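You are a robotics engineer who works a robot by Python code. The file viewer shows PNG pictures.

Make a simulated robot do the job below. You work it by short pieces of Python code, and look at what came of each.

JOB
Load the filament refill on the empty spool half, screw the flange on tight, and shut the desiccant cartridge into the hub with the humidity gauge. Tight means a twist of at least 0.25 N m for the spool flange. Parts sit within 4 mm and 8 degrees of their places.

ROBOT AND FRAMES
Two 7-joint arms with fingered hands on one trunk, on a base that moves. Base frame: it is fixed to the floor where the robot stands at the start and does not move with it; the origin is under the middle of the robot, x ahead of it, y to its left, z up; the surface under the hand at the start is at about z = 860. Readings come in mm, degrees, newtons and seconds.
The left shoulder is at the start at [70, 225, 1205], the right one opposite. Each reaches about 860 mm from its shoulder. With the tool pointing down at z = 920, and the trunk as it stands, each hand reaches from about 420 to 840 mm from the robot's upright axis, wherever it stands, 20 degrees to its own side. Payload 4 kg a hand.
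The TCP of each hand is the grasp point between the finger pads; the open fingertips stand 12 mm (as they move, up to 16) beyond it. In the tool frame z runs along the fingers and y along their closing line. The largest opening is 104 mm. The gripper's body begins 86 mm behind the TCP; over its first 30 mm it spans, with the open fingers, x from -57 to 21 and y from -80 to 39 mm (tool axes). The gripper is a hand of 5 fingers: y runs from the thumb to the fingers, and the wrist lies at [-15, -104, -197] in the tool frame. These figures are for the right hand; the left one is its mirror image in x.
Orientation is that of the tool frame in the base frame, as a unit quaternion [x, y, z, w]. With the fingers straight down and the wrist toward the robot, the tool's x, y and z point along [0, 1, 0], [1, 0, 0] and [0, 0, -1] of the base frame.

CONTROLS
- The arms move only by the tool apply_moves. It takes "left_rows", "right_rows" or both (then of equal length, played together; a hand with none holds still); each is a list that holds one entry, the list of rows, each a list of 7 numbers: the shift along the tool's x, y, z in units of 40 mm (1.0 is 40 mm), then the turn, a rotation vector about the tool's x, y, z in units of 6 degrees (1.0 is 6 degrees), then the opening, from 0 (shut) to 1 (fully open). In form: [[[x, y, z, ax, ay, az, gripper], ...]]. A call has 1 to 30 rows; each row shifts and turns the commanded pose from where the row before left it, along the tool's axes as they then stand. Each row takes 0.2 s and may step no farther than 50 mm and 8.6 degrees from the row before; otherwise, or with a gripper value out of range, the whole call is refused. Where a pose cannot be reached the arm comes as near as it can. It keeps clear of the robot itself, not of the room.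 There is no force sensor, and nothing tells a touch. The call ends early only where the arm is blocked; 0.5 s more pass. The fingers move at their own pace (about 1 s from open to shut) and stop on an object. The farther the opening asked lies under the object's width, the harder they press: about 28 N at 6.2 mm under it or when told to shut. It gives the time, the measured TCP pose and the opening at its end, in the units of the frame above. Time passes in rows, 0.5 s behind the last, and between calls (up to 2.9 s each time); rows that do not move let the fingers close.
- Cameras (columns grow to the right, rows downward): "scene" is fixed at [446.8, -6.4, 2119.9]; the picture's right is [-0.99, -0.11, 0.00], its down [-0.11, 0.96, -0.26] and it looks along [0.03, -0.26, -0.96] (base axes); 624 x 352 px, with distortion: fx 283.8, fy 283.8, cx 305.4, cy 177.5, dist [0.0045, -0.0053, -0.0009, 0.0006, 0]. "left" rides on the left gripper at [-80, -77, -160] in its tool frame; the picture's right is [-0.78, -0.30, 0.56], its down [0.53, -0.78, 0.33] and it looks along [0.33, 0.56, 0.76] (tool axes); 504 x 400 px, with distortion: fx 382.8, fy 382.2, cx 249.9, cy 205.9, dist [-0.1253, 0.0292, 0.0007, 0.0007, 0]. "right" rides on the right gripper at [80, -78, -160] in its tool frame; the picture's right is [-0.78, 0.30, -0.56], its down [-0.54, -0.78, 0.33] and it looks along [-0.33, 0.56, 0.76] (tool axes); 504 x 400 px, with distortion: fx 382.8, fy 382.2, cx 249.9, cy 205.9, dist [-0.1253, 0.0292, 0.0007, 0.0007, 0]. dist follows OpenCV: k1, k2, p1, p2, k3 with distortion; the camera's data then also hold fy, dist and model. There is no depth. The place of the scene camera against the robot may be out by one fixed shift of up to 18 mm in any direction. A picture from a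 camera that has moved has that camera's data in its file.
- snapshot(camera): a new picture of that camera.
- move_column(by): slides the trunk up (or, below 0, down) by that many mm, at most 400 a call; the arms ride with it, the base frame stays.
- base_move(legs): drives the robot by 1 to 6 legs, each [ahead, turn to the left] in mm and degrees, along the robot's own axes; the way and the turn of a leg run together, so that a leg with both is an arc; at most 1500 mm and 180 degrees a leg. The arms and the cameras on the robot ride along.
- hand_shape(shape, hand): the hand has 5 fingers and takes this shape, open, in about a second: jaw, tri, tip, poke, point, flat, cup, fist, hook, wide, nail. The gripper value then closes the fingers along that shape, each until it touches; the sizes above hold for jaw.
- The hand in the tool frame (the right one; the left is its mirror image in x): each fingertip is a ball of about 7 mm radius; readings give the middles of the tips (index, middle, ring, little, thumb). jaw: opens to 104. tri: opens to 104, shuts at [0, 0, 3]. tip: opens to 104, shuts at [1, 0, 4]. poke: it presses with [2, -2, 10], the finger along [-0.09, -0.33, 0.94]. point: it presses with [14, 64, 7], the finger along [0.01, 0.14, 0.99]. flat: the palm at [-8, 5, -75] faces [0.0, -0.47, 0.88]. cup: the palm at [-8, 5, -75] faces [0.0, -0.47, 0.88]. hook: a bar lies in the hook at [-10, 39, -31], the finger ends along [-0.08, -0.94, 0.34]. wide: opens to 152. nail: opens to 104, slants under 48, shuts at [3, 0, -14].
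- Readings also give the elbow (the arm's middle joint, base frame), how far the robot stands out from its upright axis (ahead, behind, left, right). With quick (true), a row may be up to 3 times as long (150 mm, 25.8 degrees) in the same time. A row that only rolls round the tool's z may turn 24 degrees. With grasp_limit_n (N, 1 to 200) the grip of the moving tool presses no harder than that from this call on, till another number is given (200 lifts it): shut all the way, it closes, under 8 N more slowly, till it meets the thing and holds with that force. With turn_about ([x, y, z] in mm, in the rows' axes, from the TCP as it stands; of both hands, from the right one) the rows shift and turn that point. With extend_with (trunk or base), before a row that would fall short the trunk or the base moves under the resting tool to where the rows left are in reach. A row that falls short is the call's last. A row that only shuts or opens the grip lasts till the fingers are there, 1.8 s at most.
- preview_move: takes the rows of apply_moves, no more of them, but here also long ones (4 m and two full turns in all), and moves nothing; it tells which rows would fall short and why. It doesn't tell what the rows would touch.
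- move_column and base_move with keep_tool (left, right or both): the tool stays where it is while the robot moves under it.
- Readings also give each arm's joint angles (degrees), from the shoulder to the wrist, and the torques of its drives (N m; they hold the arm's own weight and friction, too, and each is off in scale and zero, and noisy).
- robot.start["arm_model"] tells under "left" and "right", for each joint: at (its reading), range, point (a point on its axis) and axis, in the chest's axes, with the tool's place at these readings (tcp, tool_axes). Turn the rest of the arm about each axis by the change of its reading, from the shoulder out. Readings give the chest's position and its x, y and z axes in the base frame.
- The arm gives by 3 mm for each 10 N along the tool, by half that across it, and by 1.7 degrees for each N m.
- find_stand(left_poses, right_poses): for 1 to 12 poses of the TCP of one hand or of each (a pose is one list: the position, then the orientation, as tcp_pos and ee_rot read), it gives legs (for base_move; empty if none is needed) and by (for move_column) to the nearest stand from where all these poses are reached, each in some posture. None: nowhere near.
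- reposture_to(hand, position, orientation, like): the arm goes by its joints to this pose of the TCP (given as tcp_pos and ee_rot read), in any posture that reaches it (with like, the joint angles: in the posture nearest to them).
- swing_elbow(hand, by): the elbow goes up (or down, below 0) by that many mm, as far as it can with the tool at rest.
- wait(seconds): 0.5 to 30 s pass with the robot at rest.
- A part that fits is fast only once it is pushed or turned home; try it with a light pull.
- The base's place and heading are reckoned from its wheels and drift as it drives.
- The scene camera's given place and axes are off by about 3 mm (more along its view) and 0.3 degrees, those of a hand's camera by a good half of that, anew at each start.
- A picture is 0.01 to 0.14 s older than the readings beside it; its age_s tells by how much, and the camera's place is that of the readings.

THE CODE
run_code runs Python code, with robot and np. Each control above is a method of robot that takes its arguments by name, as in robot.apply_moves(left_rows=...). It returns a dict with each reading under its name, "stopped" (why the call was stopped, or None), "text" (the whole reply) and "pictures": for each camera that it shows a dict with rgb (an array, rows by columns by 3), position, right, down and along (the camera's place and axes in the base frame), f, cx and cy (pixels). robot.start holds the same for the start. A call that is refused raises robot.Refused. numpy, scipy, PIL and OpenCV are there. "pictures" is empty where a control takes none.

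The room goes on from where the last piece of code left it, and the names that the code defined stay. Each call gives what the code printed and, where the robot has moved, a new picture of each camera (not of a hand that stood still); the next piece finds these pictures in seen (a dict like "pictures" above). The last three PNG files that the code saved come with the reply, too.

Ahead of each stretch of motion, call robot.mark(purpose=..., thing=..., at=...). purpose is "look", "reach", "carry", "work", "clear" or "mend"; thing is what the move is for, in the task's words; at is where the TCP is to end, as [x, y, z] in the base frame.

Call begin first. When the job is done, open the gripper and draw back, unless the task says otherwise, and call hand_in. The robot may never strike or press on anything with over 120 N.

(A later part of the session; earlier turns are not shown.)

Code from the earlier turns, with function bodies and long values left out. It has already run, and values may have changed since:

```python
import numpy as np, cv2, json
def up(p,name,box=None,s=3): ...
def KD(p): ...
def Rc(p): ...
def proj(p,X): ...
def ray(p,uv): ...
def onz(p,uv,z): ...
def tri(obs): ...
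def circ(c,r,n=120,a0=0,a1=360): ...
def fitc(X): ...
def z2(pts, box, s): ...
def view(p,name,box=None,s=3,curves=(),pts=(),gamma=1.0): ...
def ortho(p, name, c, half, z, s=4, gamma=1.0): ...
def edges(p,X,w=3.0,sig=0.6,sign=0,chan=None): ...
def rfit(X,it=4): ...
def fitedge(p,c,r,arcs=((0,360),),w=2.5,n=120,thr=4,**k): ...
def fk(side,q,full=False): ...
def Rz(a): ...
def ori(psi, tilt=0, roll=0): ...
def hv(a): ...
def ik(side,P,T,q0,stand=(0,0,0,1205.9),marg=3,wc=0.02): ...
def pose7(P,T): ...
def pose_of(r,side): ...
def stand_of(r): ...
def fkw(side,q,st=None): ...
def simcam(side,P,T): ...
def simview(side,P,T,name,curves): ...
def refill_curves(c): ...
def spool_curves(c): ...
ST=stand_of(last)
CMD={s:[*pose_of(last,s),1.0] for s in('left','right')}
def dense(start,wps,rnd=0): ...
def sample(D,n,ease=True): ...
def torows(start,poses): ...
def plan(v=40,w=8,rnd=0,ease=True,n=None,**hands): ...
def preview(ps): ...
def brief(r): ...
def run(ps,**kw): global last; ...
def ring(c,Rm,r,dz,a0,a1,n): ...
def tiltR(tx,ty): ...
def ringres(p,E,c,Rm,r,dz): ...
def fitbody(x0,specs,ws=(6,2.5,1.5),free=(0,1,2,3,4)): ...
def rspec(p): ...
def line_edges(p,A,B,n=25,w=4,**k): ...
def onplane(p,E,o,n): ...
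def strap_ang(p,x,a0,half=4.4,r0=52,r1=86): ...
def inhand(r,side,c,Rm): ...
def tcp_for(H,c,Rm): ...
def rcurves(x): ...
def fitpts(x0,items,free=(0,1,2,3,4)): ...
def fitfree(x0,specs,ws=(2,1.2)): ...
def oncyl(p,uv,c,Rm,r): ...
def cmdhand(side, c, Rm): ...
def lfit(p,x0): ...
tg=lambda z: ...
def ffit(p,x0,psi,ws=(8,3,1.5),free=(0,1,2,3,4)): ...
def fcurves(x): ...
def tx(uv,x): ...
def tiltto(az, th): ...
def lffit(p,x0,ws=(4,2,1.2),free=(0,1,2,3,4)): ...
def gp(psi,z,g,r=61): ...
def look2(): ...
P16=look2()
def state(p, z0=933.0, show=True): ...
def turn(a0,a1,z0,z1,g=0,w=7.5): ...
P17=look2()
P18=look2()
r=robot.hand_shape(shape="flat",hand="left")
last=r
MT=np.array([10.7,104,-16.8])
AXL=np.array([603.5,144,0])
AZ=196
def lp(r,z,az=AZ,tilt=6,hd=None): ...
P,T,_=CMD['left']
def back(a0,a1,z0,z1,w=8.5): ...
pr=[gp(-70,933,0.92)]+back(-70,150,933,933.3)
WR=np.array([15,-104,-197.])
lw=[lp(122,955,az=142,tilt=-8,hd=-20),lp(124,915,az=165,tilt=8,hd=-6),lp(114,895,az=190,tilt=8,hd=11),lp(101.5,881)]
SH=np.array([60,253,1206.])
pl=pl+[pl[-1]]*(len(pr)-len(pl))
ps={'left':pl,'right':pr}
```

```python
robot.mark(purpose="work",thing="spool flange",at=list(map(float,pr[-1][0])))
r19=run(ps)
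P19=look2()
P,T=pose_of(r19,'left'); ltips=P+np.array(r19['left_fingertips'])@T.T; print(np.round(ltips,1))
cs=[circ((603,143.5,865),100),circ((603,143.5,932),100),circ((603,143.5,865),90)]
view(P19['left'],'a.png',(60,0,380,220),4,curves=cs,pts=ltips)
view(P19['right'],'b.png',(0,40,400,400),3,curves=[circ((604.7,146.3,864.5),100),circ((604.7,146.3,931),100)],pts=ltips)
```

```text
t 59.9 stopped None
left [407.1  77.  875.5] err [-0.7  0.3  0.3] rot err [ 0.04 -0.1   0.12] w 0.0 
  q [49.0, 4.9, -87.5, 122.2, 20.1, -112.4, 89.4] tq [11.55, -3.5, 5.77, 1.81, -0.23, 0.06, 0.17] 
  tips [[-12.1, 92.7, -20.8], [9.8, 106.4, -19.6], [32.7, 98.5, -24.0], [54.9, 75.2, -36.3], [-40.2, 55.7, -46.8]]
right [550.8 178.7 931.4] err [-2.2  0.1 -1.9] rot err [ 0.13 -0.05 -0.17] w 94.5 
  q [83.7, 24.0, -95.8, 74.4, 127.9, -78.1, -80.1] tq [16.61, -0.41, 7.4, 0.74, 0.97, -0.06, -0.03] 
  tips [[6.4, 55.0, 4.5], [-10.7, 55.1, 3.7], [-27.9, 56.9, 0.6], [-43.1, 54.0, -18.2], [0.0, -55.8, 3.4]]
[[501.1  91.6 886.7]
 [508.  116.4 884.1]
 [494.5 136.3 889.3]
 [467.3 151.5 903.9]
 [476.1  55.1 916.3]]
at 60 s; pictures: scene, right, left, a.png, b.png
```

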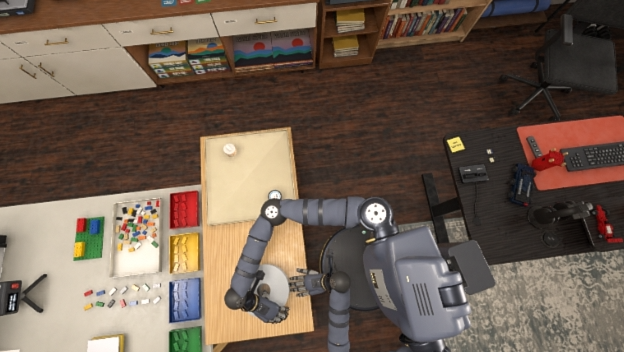

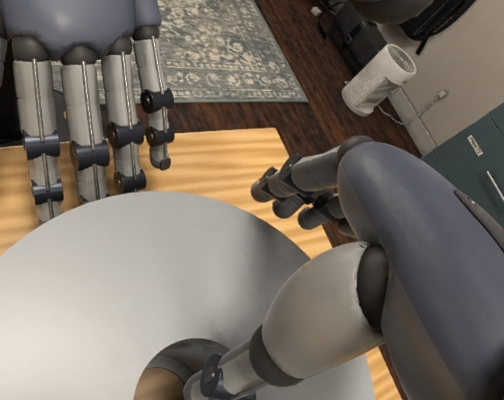

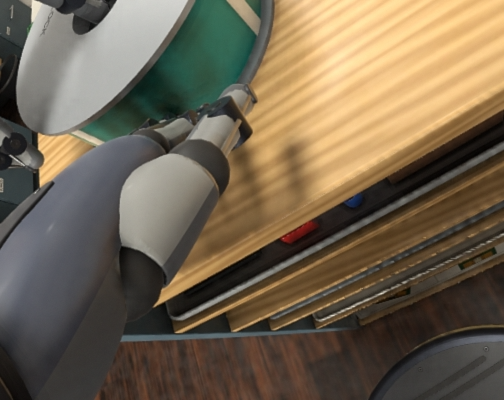

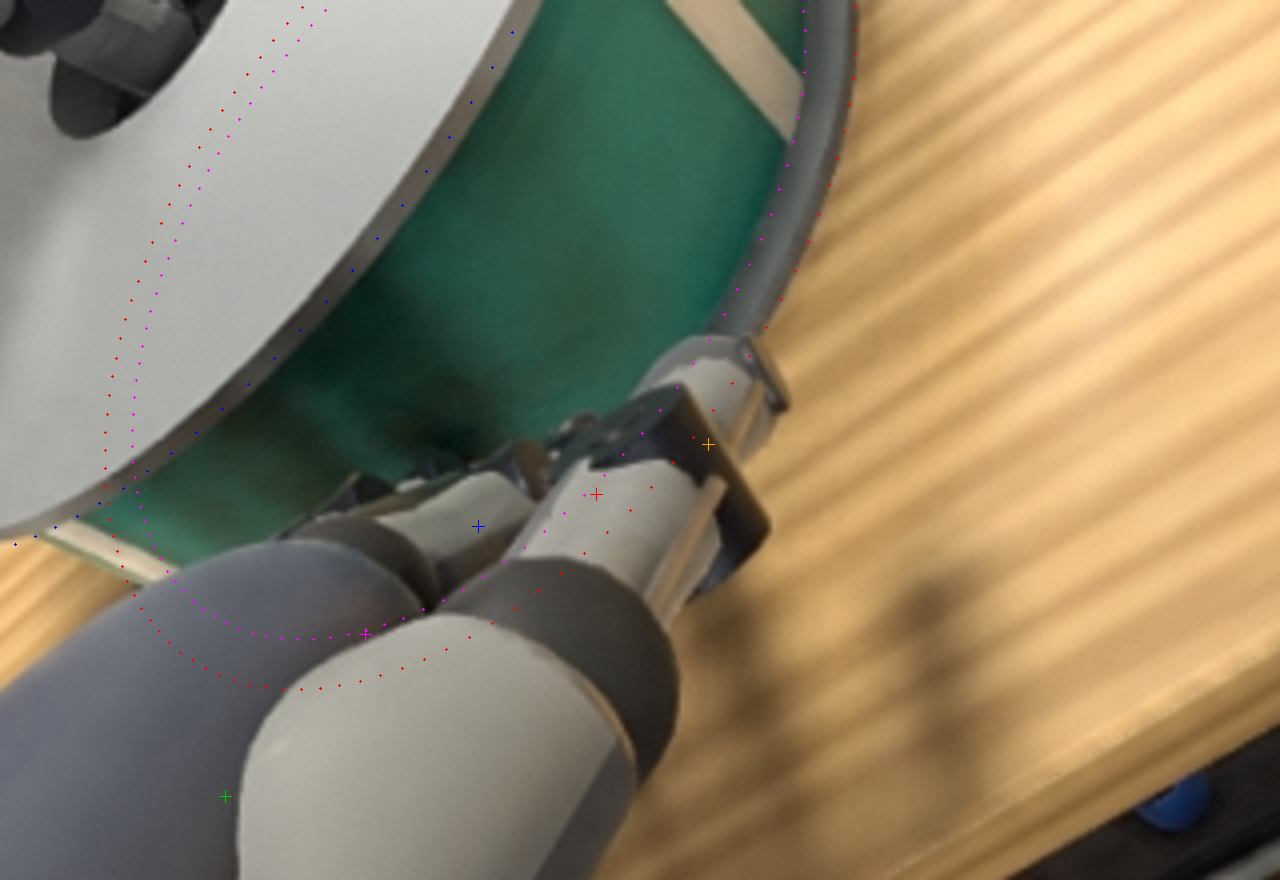

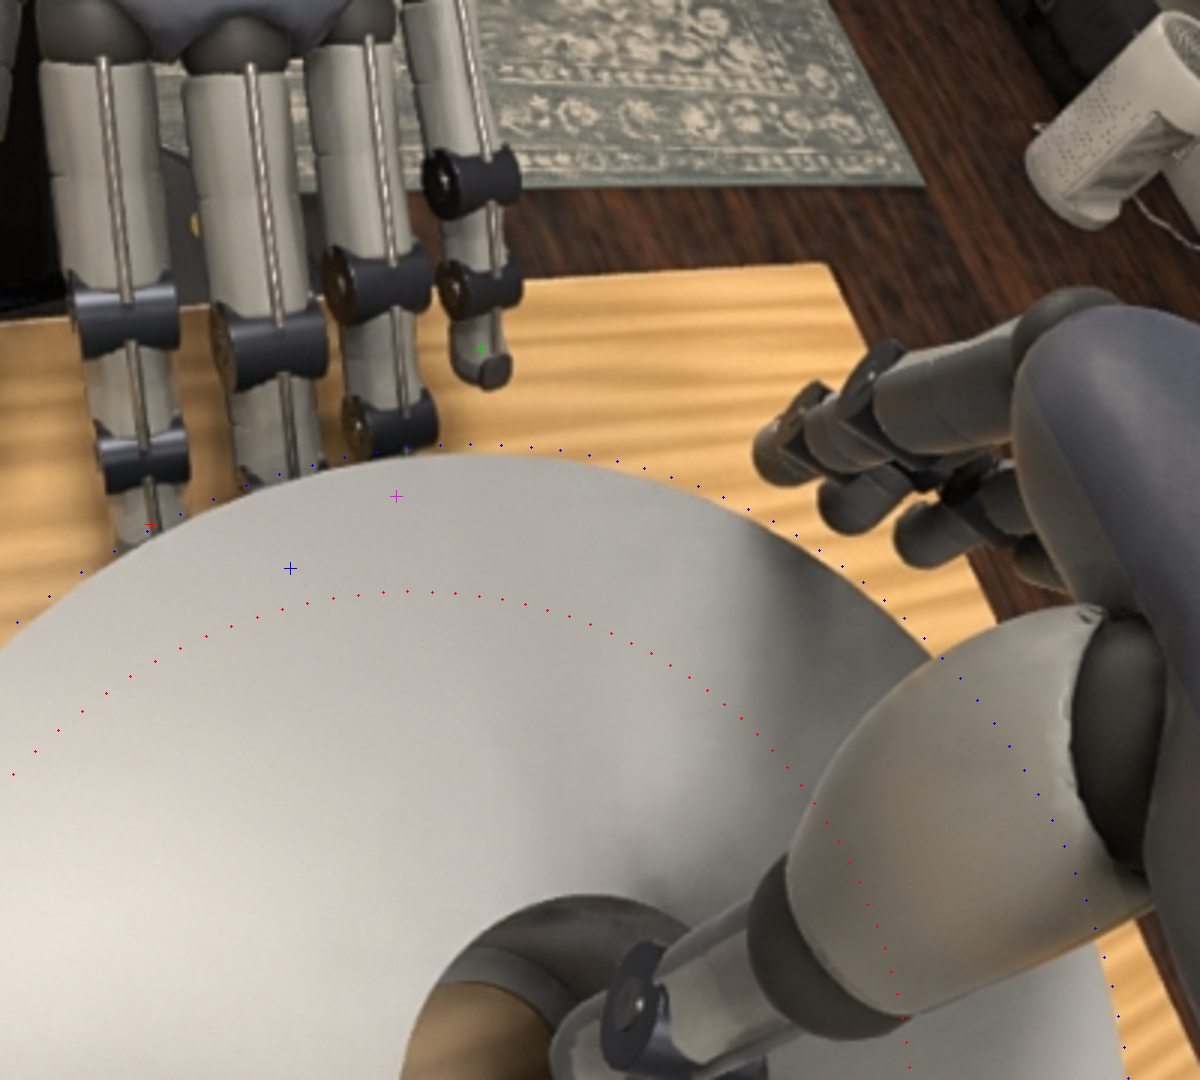

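```python
MT=np.array([9.8,106.4,-19.6])
tq0=np.array(r19['left_joint torques'])
P,T,_=CMD['left']
pl=[(P+0.8*hv(16)*s+[0,0,-15.5*s],T,1.0) for s in (0.25,0.5,0.7,0.85,0.95,1,1)]
pr=[gp(150,933.8,g) for g in (0.8,0.6,0,0,0,0,0)]
r20=run({'left':pl,'right':pr})
def wrench(r,side,dt):
    p,t,pts,ax=fk(side,r[side+'_joint angles'],True); B=Rz(ST[2]); J=np.vstack([np.cross(ax,p-pts).T/1000,ax.T])
    W=np.diag(1/np.array([.4,.4,.3,.4,.1,.08,.05])); w=np.linalg.lstsq(W@J.T,W@dt,rcond=None)[0]; return np.round(B@w[:3],1),np.round(B@w[3:],2)
print('left pushes with',wrench(r20,'left',np.array(r20['left_joint torques'])-tq0))
P20=look2()
P,T=pose_of(r20,'left'); ltips=P+np.array(r20['left_fingertips'])@T.T; print(np.round(ltips,1))
view(P20['left'],'a.png',(60,0,380,220),4,curves=cs,pts=ltips)
```

```text
t 61.5 stopped None
left [407.   77.2 860.5] err [-1.5  0.2  0.8] rot err [ 0.22 -0.24  0.02] w 0.0 
  q [48.0, 5.7, -89.0, 121.0, 18.3, -110.2, 89.5] tq [11.57, -3.76, 4.84, 2.02, -0.15, 0.0, 0.12] 
  tips [[-11.8, 93.5, -20.4], [10.0, 107.1, -19.2], [32.7, 98.5, -24.0], [54.9, 75.2, -36.3], [-40.2, 55.7, -46.8]]
right [551.5 179.  931.6] err [-1.5  0.4 -2.2] rot err [-0.04 -0.01 -0.42] w 68.3 
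  q [83.8, 23.9, -95.8, 74.4, 127.9, -78.1, -80.0] tq [17.23, 0.71, 7.13, 0.9, 0.81, -0.07, 0.03] 
  tips [[6.4, 41.5, 3.8], [-10.7, 40.2, 3.7], [-26.9, 37.9, 0.5], [-43.7, 37.5, -11.7], [-0.2, -41.3, 3.5]]
left pushes with (array([-1.9, -1.1, -1. ]), array([ 0.31, -0.41,  0.06]))
[[501.6  92.1 871.5]
 [508.5 116.7 869. ]
 [494.5 136.3 874.7]
 [467.3 151.5 889.3]
 [475.9  55.  901.4]]
at 62 s; pictures: scene, right, left, a.png
```

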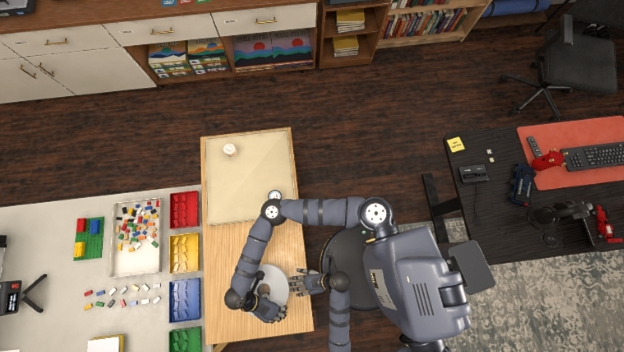

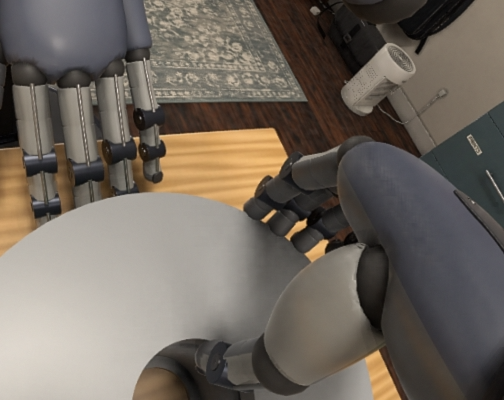

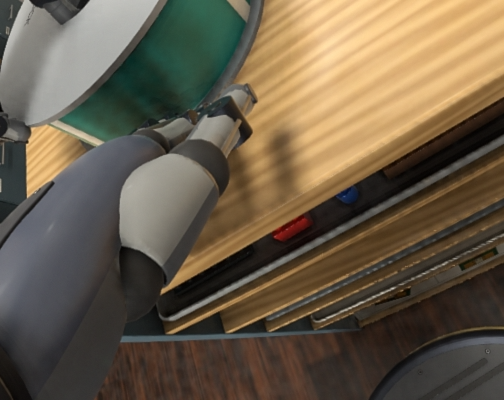

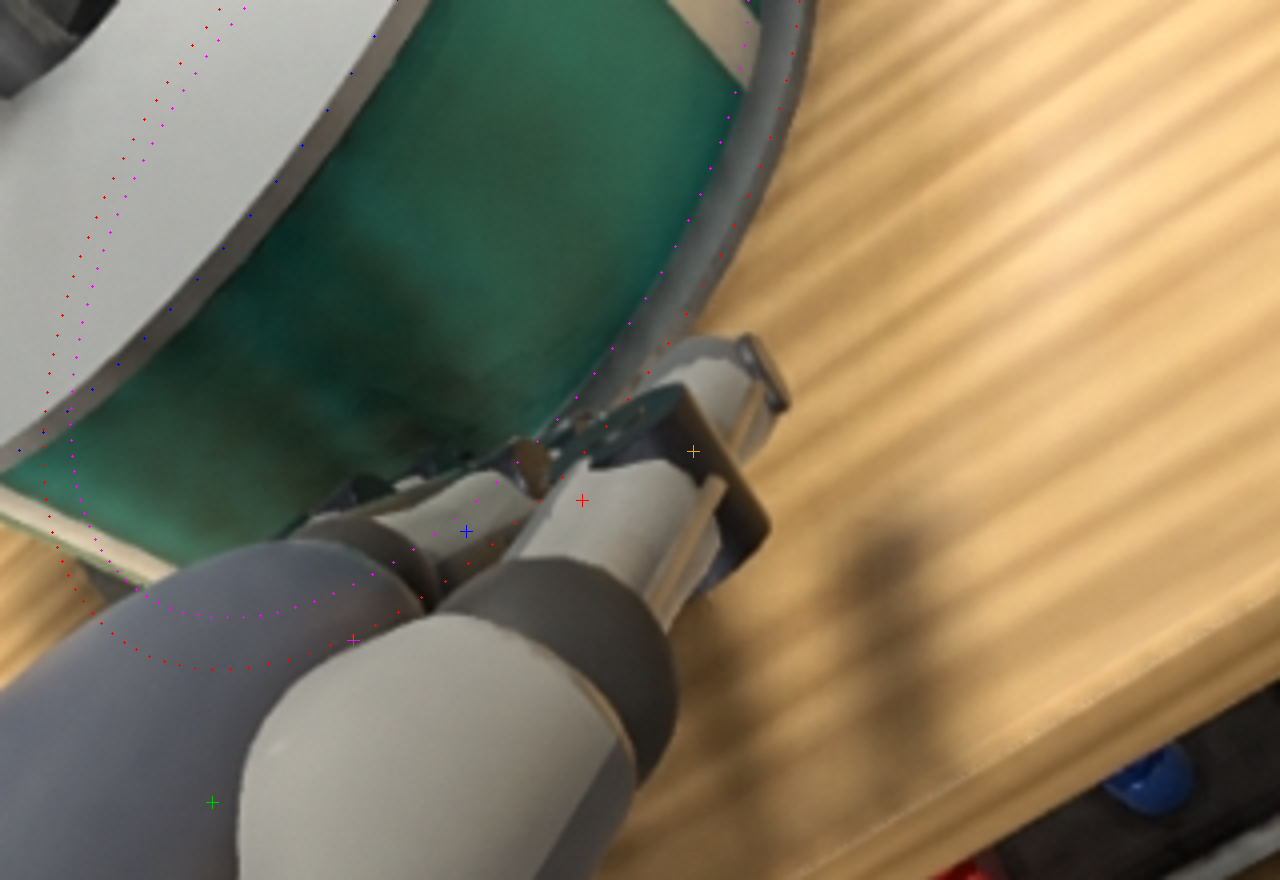

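```python
robot.mark(purpose="work",thing="spool flange",at=list(map(float,gp(-62,930,0)[0])))
tq0=np.array(r19['left_joint torques'])
pr=turn(150,-62,933.8,931.9,w=8.3)['right']
P,T,_=CMD['left']; pl=[(P+[0,0,-3.5*min(1,(i+1)/3)],T,1.0) for i in range(len(pr))]
print(len(pr))
r21=run({'left':pl,'right':pr})
print('left pushes with',wrench(r21,'left',np.array(r21['left_joint torques'])-tq0))
P21=look2()
P,T=pose_of(r21,'left'); ltips=P+np.array(r21['left_fingertips'])@T.T; print(np.round(ltips,1))
view(P21['left'],'a.png',(0,0,320,220),4,curves=cs,pts=ltips)
```

```text
28
t 67.6 stopped None
left [407.9  77.2 855.9] err [-0.6  0.2 -0.3] rot err [ 0.22 -0.24  0.02] w 0.0 
  q [48.6, 5.7, -89.6, 120.7, 18.7, -109.7, 90.3] tq [11.75, -3.67, 5.6, 2.14, -0.11, 0.11, 0.07] 
  tips [[-10.8, 93.1, -20.1], [9.9, 106.9, -21.0], [32.7, 98.5, -24.0], [54.9, 75.2, -36.3], [-40.2, 55.7, -46.8]]
right [629.1  92.3 933.1] err [-2.6  0.7  1.2] rot err [-0.25 -0.59 -0.13] w 57.4 
  q [94.1, 20.3, -110.4, 97.1, 73.7, -107.9, 165.0] tq [13.47, 0.83, 5.11, -0.15, 0.43, -0.39, -0.15] 
  tips [[6.1, 36.9, 4.0], [-9.6, 38.0, 3.4], [-26.7, 38.4, 0.9], [-43.4, 34.0, -11.9], [0.7, -34.7, 3.5]]
left pushes with (array([-0.6,  0.2,  0.6]), array([-0.06, -0.  , -0.14]))
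[[501.8  92.9 866.6]
 [509.4 116.6 866.2]
 [495.4 136.3 870.1]
 [468.2 151.5 884.7]
 [476.8  55.  896.8]]
at 68 s; pictures: scene, right, left, a.png
```

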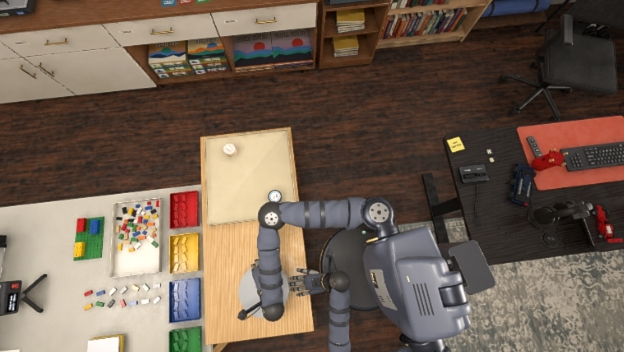

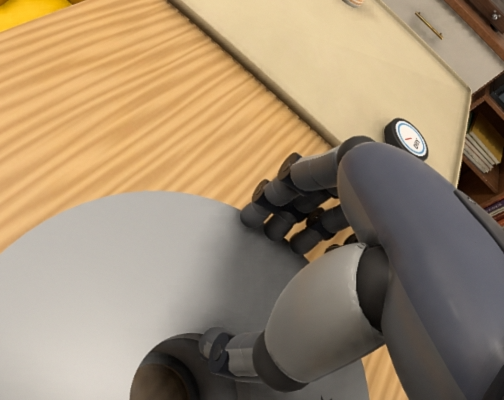

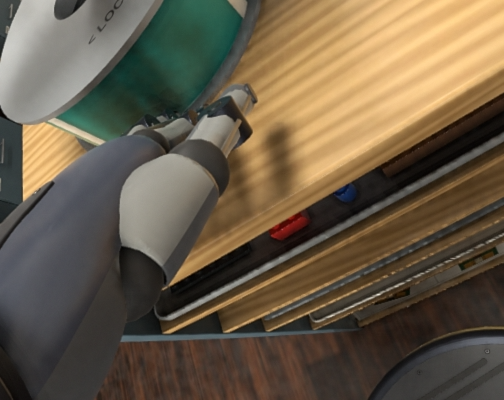

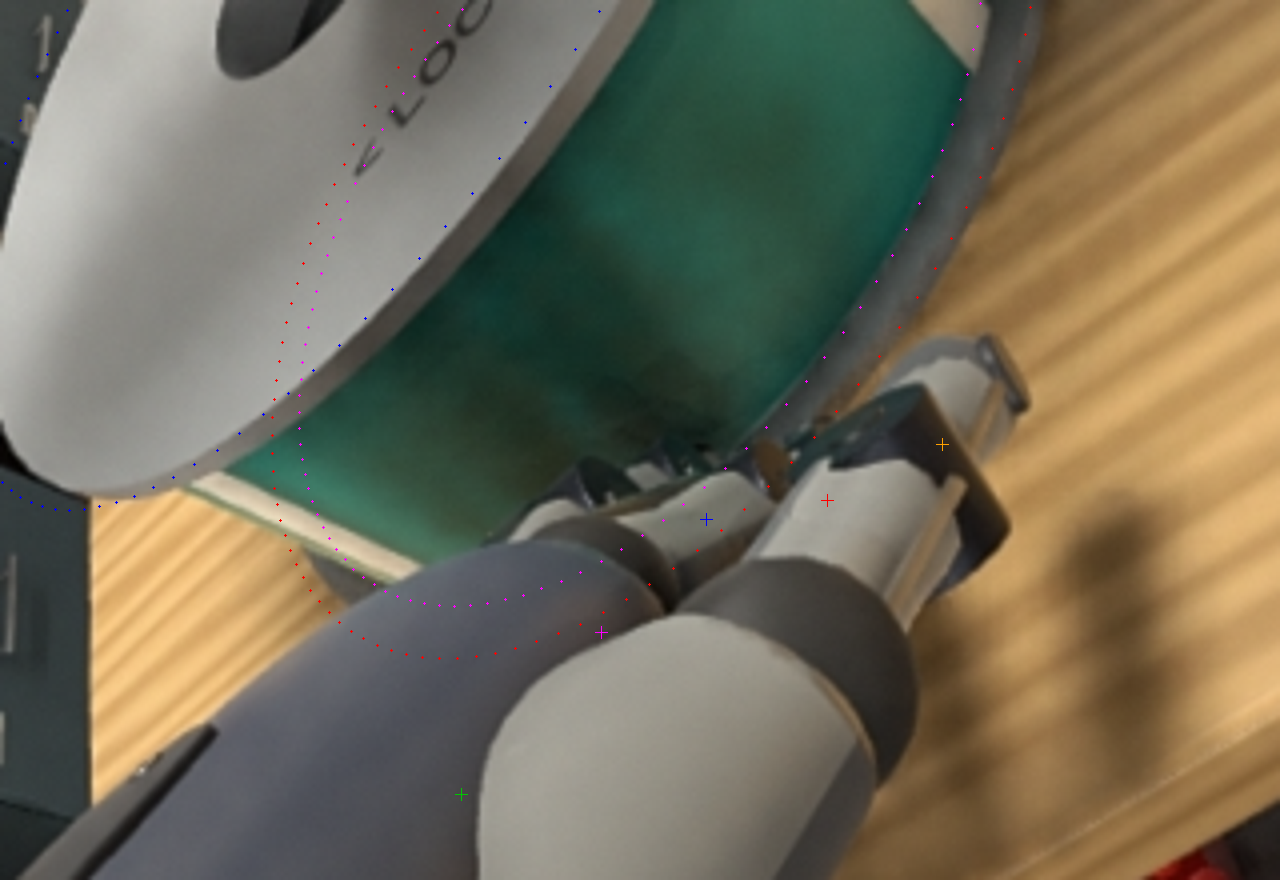

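```python
R21,L21=P21['right'],P21['left']
def rffit(p,x0,psi,free=(0,1,2)): return fitbody(x0,[(p,100,0,psi+20,psi+80,dict(thr=1.5)),(p,100,0,psi-68,psi-55,dict(thr=1.5)),(p,27.3,0,psi+45,psi+125,dict(thr=1.5))],ws=(7,3,1.5),free=free)
for nm,p,psi,z in (('16',P16['right'],90,932.5),('17',P17['right'],30,932),('18',P18['right'],-70,931),('20',P20['right'],150,931),('21',R21,-62,929)):
    x,rs,_=rffit(p,(605,146,z,0,0),psi); print(nm,np.round(x[:3],2),rs)
xr21=x
P,T=pose_of(r21,'right'); tips=P+np.array(r21['right_fingertips'])@T.T; print(np.round(np.c_[np.linalg.norm(tips[:,:2]-x[:2],axis=1),tips[:,2]-x[2]],1))
def lstate(p,z0):
    # lower rim (top edge vs lit lip is weak: use bottom edge), upper rim top edge
    a,ra,_=fitbody((604,144,863.5,0,0),[(p,100,-3.2,222,258,dict(thr=3,chan=(1,0,-.5)))],ws=(4,2,1.2),free=(0,1))
    b,rb,_=fitbody((604,144,z0,0,0),[(p,100,0,120,222,dict(thr=3)),(p,100,0,60,95,dict(thr=3)),(p,27.3,0,110,200,dict(thr=3))],ws=(5,2,1.2),free=(0,1,2))
    return np.round(a[:3],2),ra,np.round(b[:3],2),rb
print(lstate(P19['left'],932)); print(lstate(P20['left'],932)); print(lstate(L21,930))
view(R21,'a.png',(100,130,400,400),4,gamma=0.6,curves=fcurves(xr21),pts=tips)
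view(L21,'b.png',(110,70,270,170),8,gamma=0.6)
view(seen['scene'],'c.png',(230,250,350,330),10,gamma=0.8)
```

```text
16 [604.09 145.38 932.87] [(23, 0.04, 0.14), (7, -0.34, 0.51), (24, -0.06, 0.11)]
17 [603.58 145.23 931.4 ] [(23, 0.11, 0.23), (8, -0.7, 0.53), (25, -0.13, 0.12)]
18 [601.99 146.22 930.32] [(22, 0.04, 0.21), (6, -0.24, 0.19), (25, -0.07, 0.09)]
20 [603.13 146.8  930.69] [(23, 0.08, 0.17), (6, -0.47, 0.05), (23, -0.12, 0.13)]
21 [602.61 145.66 928.43] [(23, -0.02, 0.19), (6, 0.01, 0.11), (26, -0.01, 0.09)]
[[ 96.7   3.7]
 [ 98.3   2.4]
 [102.    2.7]
 [103.9  12.9]
 [ 25.1  -0.8]]
(array([608.24, 144.95, 863.5 ]), [(14, -0.06, 0.32)], array([606.42, 143.93, 932.48]), [(40, -0.05, 0.3), (14, -0.09, 0.32), (36, 0.01, 0.13)])
(array([607.63, 142.05, 863.5 ]), [(13, -0.0, 0.13)], array([607.48, 142.89, 930.95]), [(37, -0.04, 0.61), (11, 0.04, 0.11), (36, -0.15, 0.54)])
(array([609.69, 141.58, 863.5 ]), [(11, -0.04, 0.3)], array([607.39, 142.38, 929.23]), [(36, -0.04, 0.21), (10, 0.2, 0.09), (35, 0.04, 0.1)])
at 68 s; pictures: a.png, b.png, c.png
```

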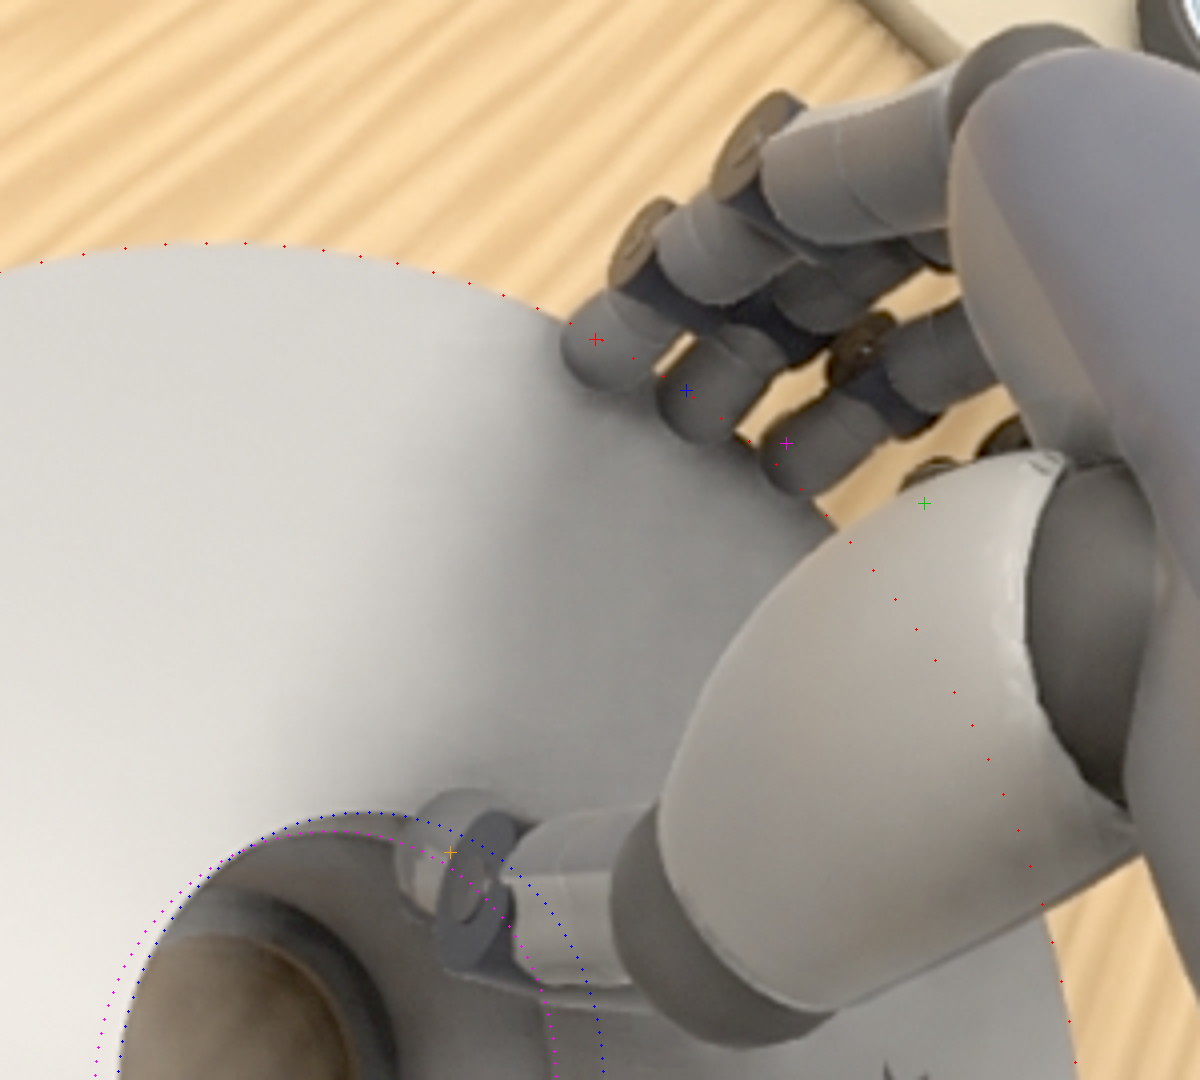

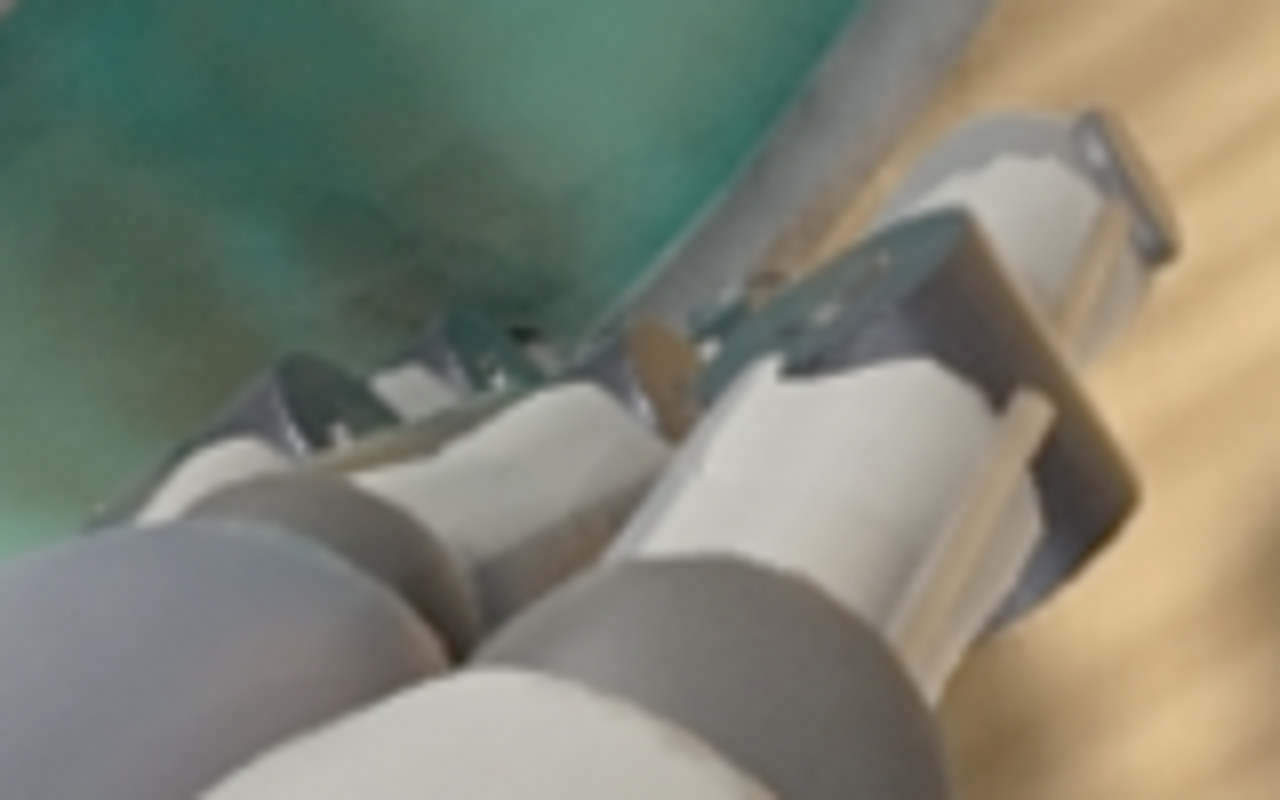

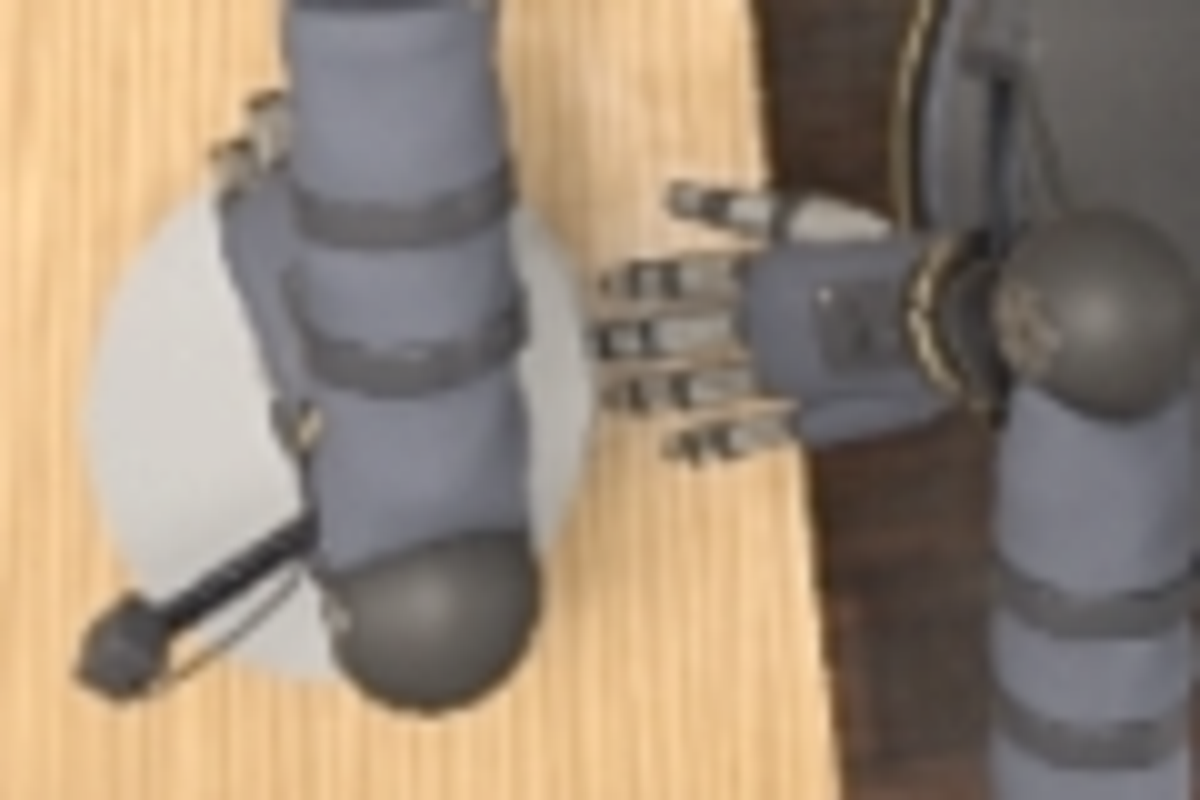

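```python
AX=np.array([603.8,145.6,0])
robot.mark(purpose="work",thing="spool flange",at=list(map(float,gp(140,928,0)[0])))
CMD['right'][2]=0.92
pr=[gp(-62,931.9,0.92)]+back(-62,140,931.9,928.5)
P,T,_=CMD['left']; pl=[(P+[0,0,-4*min(1,(i+1)/4)],T,1.0) for i in range(len(pr))]
print(len(pr))
r22=run({'left':pl,'right':pr})
print('left pushes with',wrench(r22,'left',np.array(r22['left_joint torques'])-tq0))
P22=look2()
P,T=pose_of(r22,'left'); ltips=P+np.array(r22['left_fingertips'])@T.T; print(np.round(ltips,1))
print(lstate(P22['left'],929))
x,rs,_=rffit(P22['right'],(603,146,928.5,0,0),140); print(np.round(x[:3],2),rs)
P,T=pose_of(r22,'right'); tips=P+np.array(r22['right_fingertips'])@T.T; print(np.round(np.c_[np.linalg.norm(tips[:,:2]-x[:2],axis=1),tips[:,2]-x[2]],1))
view(P22['left'],'b.png',(110,70,270,170),8,gamma=0.6)
```

```text
27
t 74.2 stopped None
left [408.4  77.8 854.7] err [-0.1  0.8  2.5] rot err [ 0.53 -1.18  0.18] w 96.1 
  q [48.8, 5.6, -90.2, 121.1, 17.8, -109.9, 90.6] tq [10.67, -2.41, 4.1, 0.73, 0.31, 0.08, 0.01] 
  tips [[-11.0, 94.4, -21.9], [11.0, 106.3, -19.5], [32.7, 98.5, -24.0], [54.9, 75.2, -36.3], [-40.2, 55.7, -46.8]]
right [556.1 187.2 924.7] err [-2.3  0.9 -3.8] rot err [ 0.01 -0.03 -0.24] w 94.8 
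  q [84.5, 26.1, -97.3, 76.8, 128.3, -70.8, -72.8] tq [16.68, -0.16, 7.25, 0.42, 0.82, 0.08, 0.01] 
  tips [[6.1, 51.0, 4.8], [-10.0, 54.9, 3.0], [-27.6, 55.3, 0.6], [-42.6, 53.8, -17.5], [0.4, -55.6, 2.7]]
left pushes with (array([ 0.1,  0.2, -5.6]), array([-0.05,  0.01, -0.17]))
[[503.6  93.9 868.7]
 [508.6 118.3 865.4]
 [495.5 137.1 870.6]
 [468.  152.2 884.9]
 [476.7  55.6 896.6]]
(array([608.22, 143.13, 863.5 ]), [(12, 0.0, 0.1)], array([605.64, 142.2 , 930.6 ]), [(38, -0.03, 0.25), (13, 0.07, 0.14), (36, 0.04, 0.1)])
[603.24 146.   928.59] [(23, 0.06, 0.14), (8, -0.26, 0.22), (22, -0.09, 0.12)]
[[113.9  -5.3]
 [118.1  -5.2]
 [121.4  -5. ]
 [124.3  11.1]
 [  7.2  -9.4]]
at 74 s; pictures: scene, right, left, b.png
```

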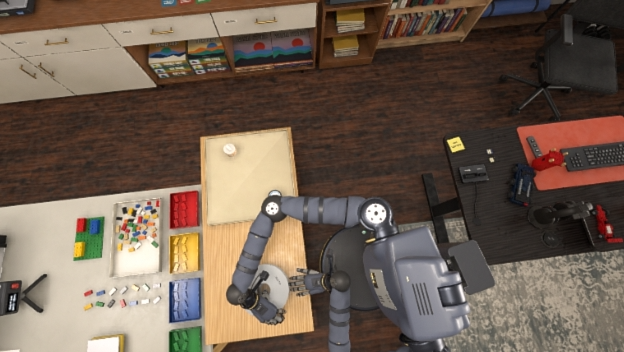

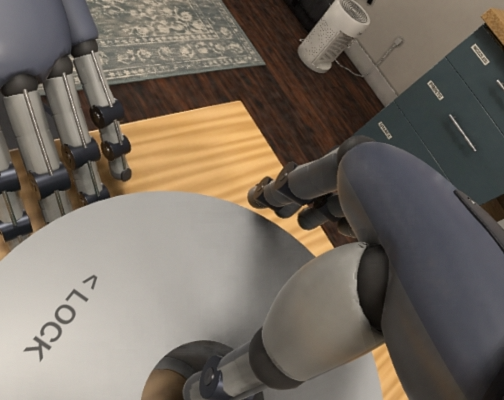

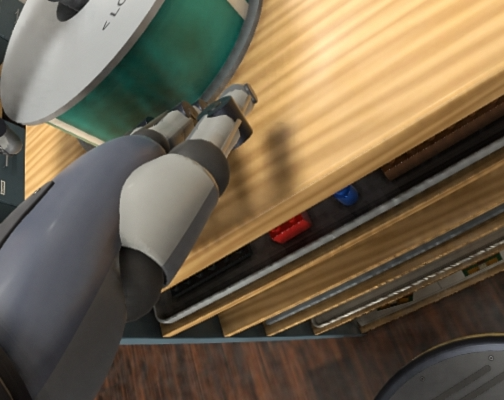

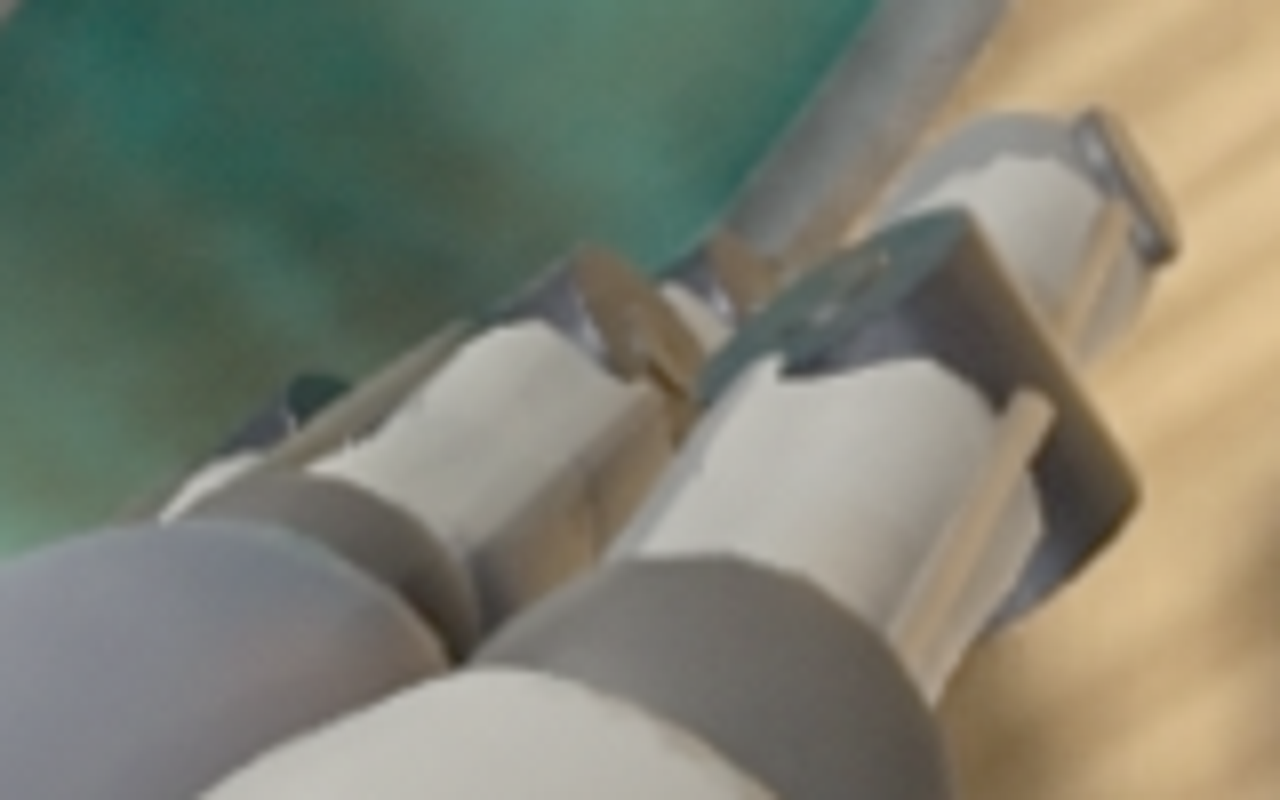

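```python
MT=np.array([10.3,106.6,-19.6])
P,T,_=CMD['left']; tip=P+T@MT; print(tip)
def lq(dr,z,tilt):
    Tn=ori(16,tilt); t=tip+dr*hv(16); t[2]=z; return (t-Tn@MT,Tn,1.0)
robot.mark(purpose="mend",thing="spool half",at=list(map(float,lq(4,868,12)[0])))
pl=[lq(0,869,7.5),lq(1,876,10),lq(3.5,877,12),lq(4,872,12),lq(4,867,12),lq(4,864.5,12),lq(4,864.5,12)]
r23=run({'left':pl})
print('left pushes with',wrench(r23,'left',np.array(r23['left_joint torques'])-tq0))
P23=look2()
P,T=pose_of(r23,'left'); ltips=P+np.array(r23['left_fingertips'])@T.T; print(np.round(ltips,1))
x,rs,_=rffit(P23['right'],(603,146,928.5,0,0),140); print(np.round(x[:3],2),rs)
view(P23['left'],'b.png',(110,70,270,170),8,gamma=0.6)
view(P23['right'],'c.png',(0,60,200,280),5,gamma=0.7,pts=ltips)
```

```text
[509.57813303 116.65221825 860.5128873 ]
t 76.1 stopped None
left [410.9  79.2 868.4] err [-1.2  1.2  0.9] rot err [ 0.11 -0.34  0.1 ] w 96.1 
  q [55.1, 5.7, -88.5, 119.2, 31.7, -107.3, 93.2] tq [12.37, -2.0, 5.8, 0.84, -0.4, 0.06, 0.05] 
  tips [[-11.9, 96.6, -24.8], [10.2, 106.7, -20.1], [32.7, 98.5, -24.0], [54.9, 75.2, -36.3], [-40.2, 55.7, -46.8]]
right [556.6 187.  924.8] err [-1.8  0.7 -3.7] rot err [ 0.01 -0.03 -0.24] w 94.8 
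  q [84.2, 26.0, -97.3, 76.6, 128.2, -70.7, -73.1] tq [17.32, -0.1, 7.17, 0.83, 0.87, 0.11, 0.02] 
  tips [[6.1, 51.0, 4.8], [-10.0, 54.9, 3.0], [-27.6, 55.3, 0.6], [-42.6, 53.8, -17.5], [0.4, -55.6, 2.7]]
left pushes with (array([ 2.9,  3.2, -1.7]), array([-0.57,  0.29, -0.32]))
[[509.9  95.4 873.2]
 [512.4 119.1 866.6]
 [499.2 138.7 872. ]
 [473.5 154.4 888.8]
 [483.5  58.3 903. ]]
[603.97 146.16 928.64] [(23, 0.03, 0.21), (8, -0.17, 0.19), (22, -0.07, 0.11)]
at 76 s; pictures: scene, left, b.png, c.png
```

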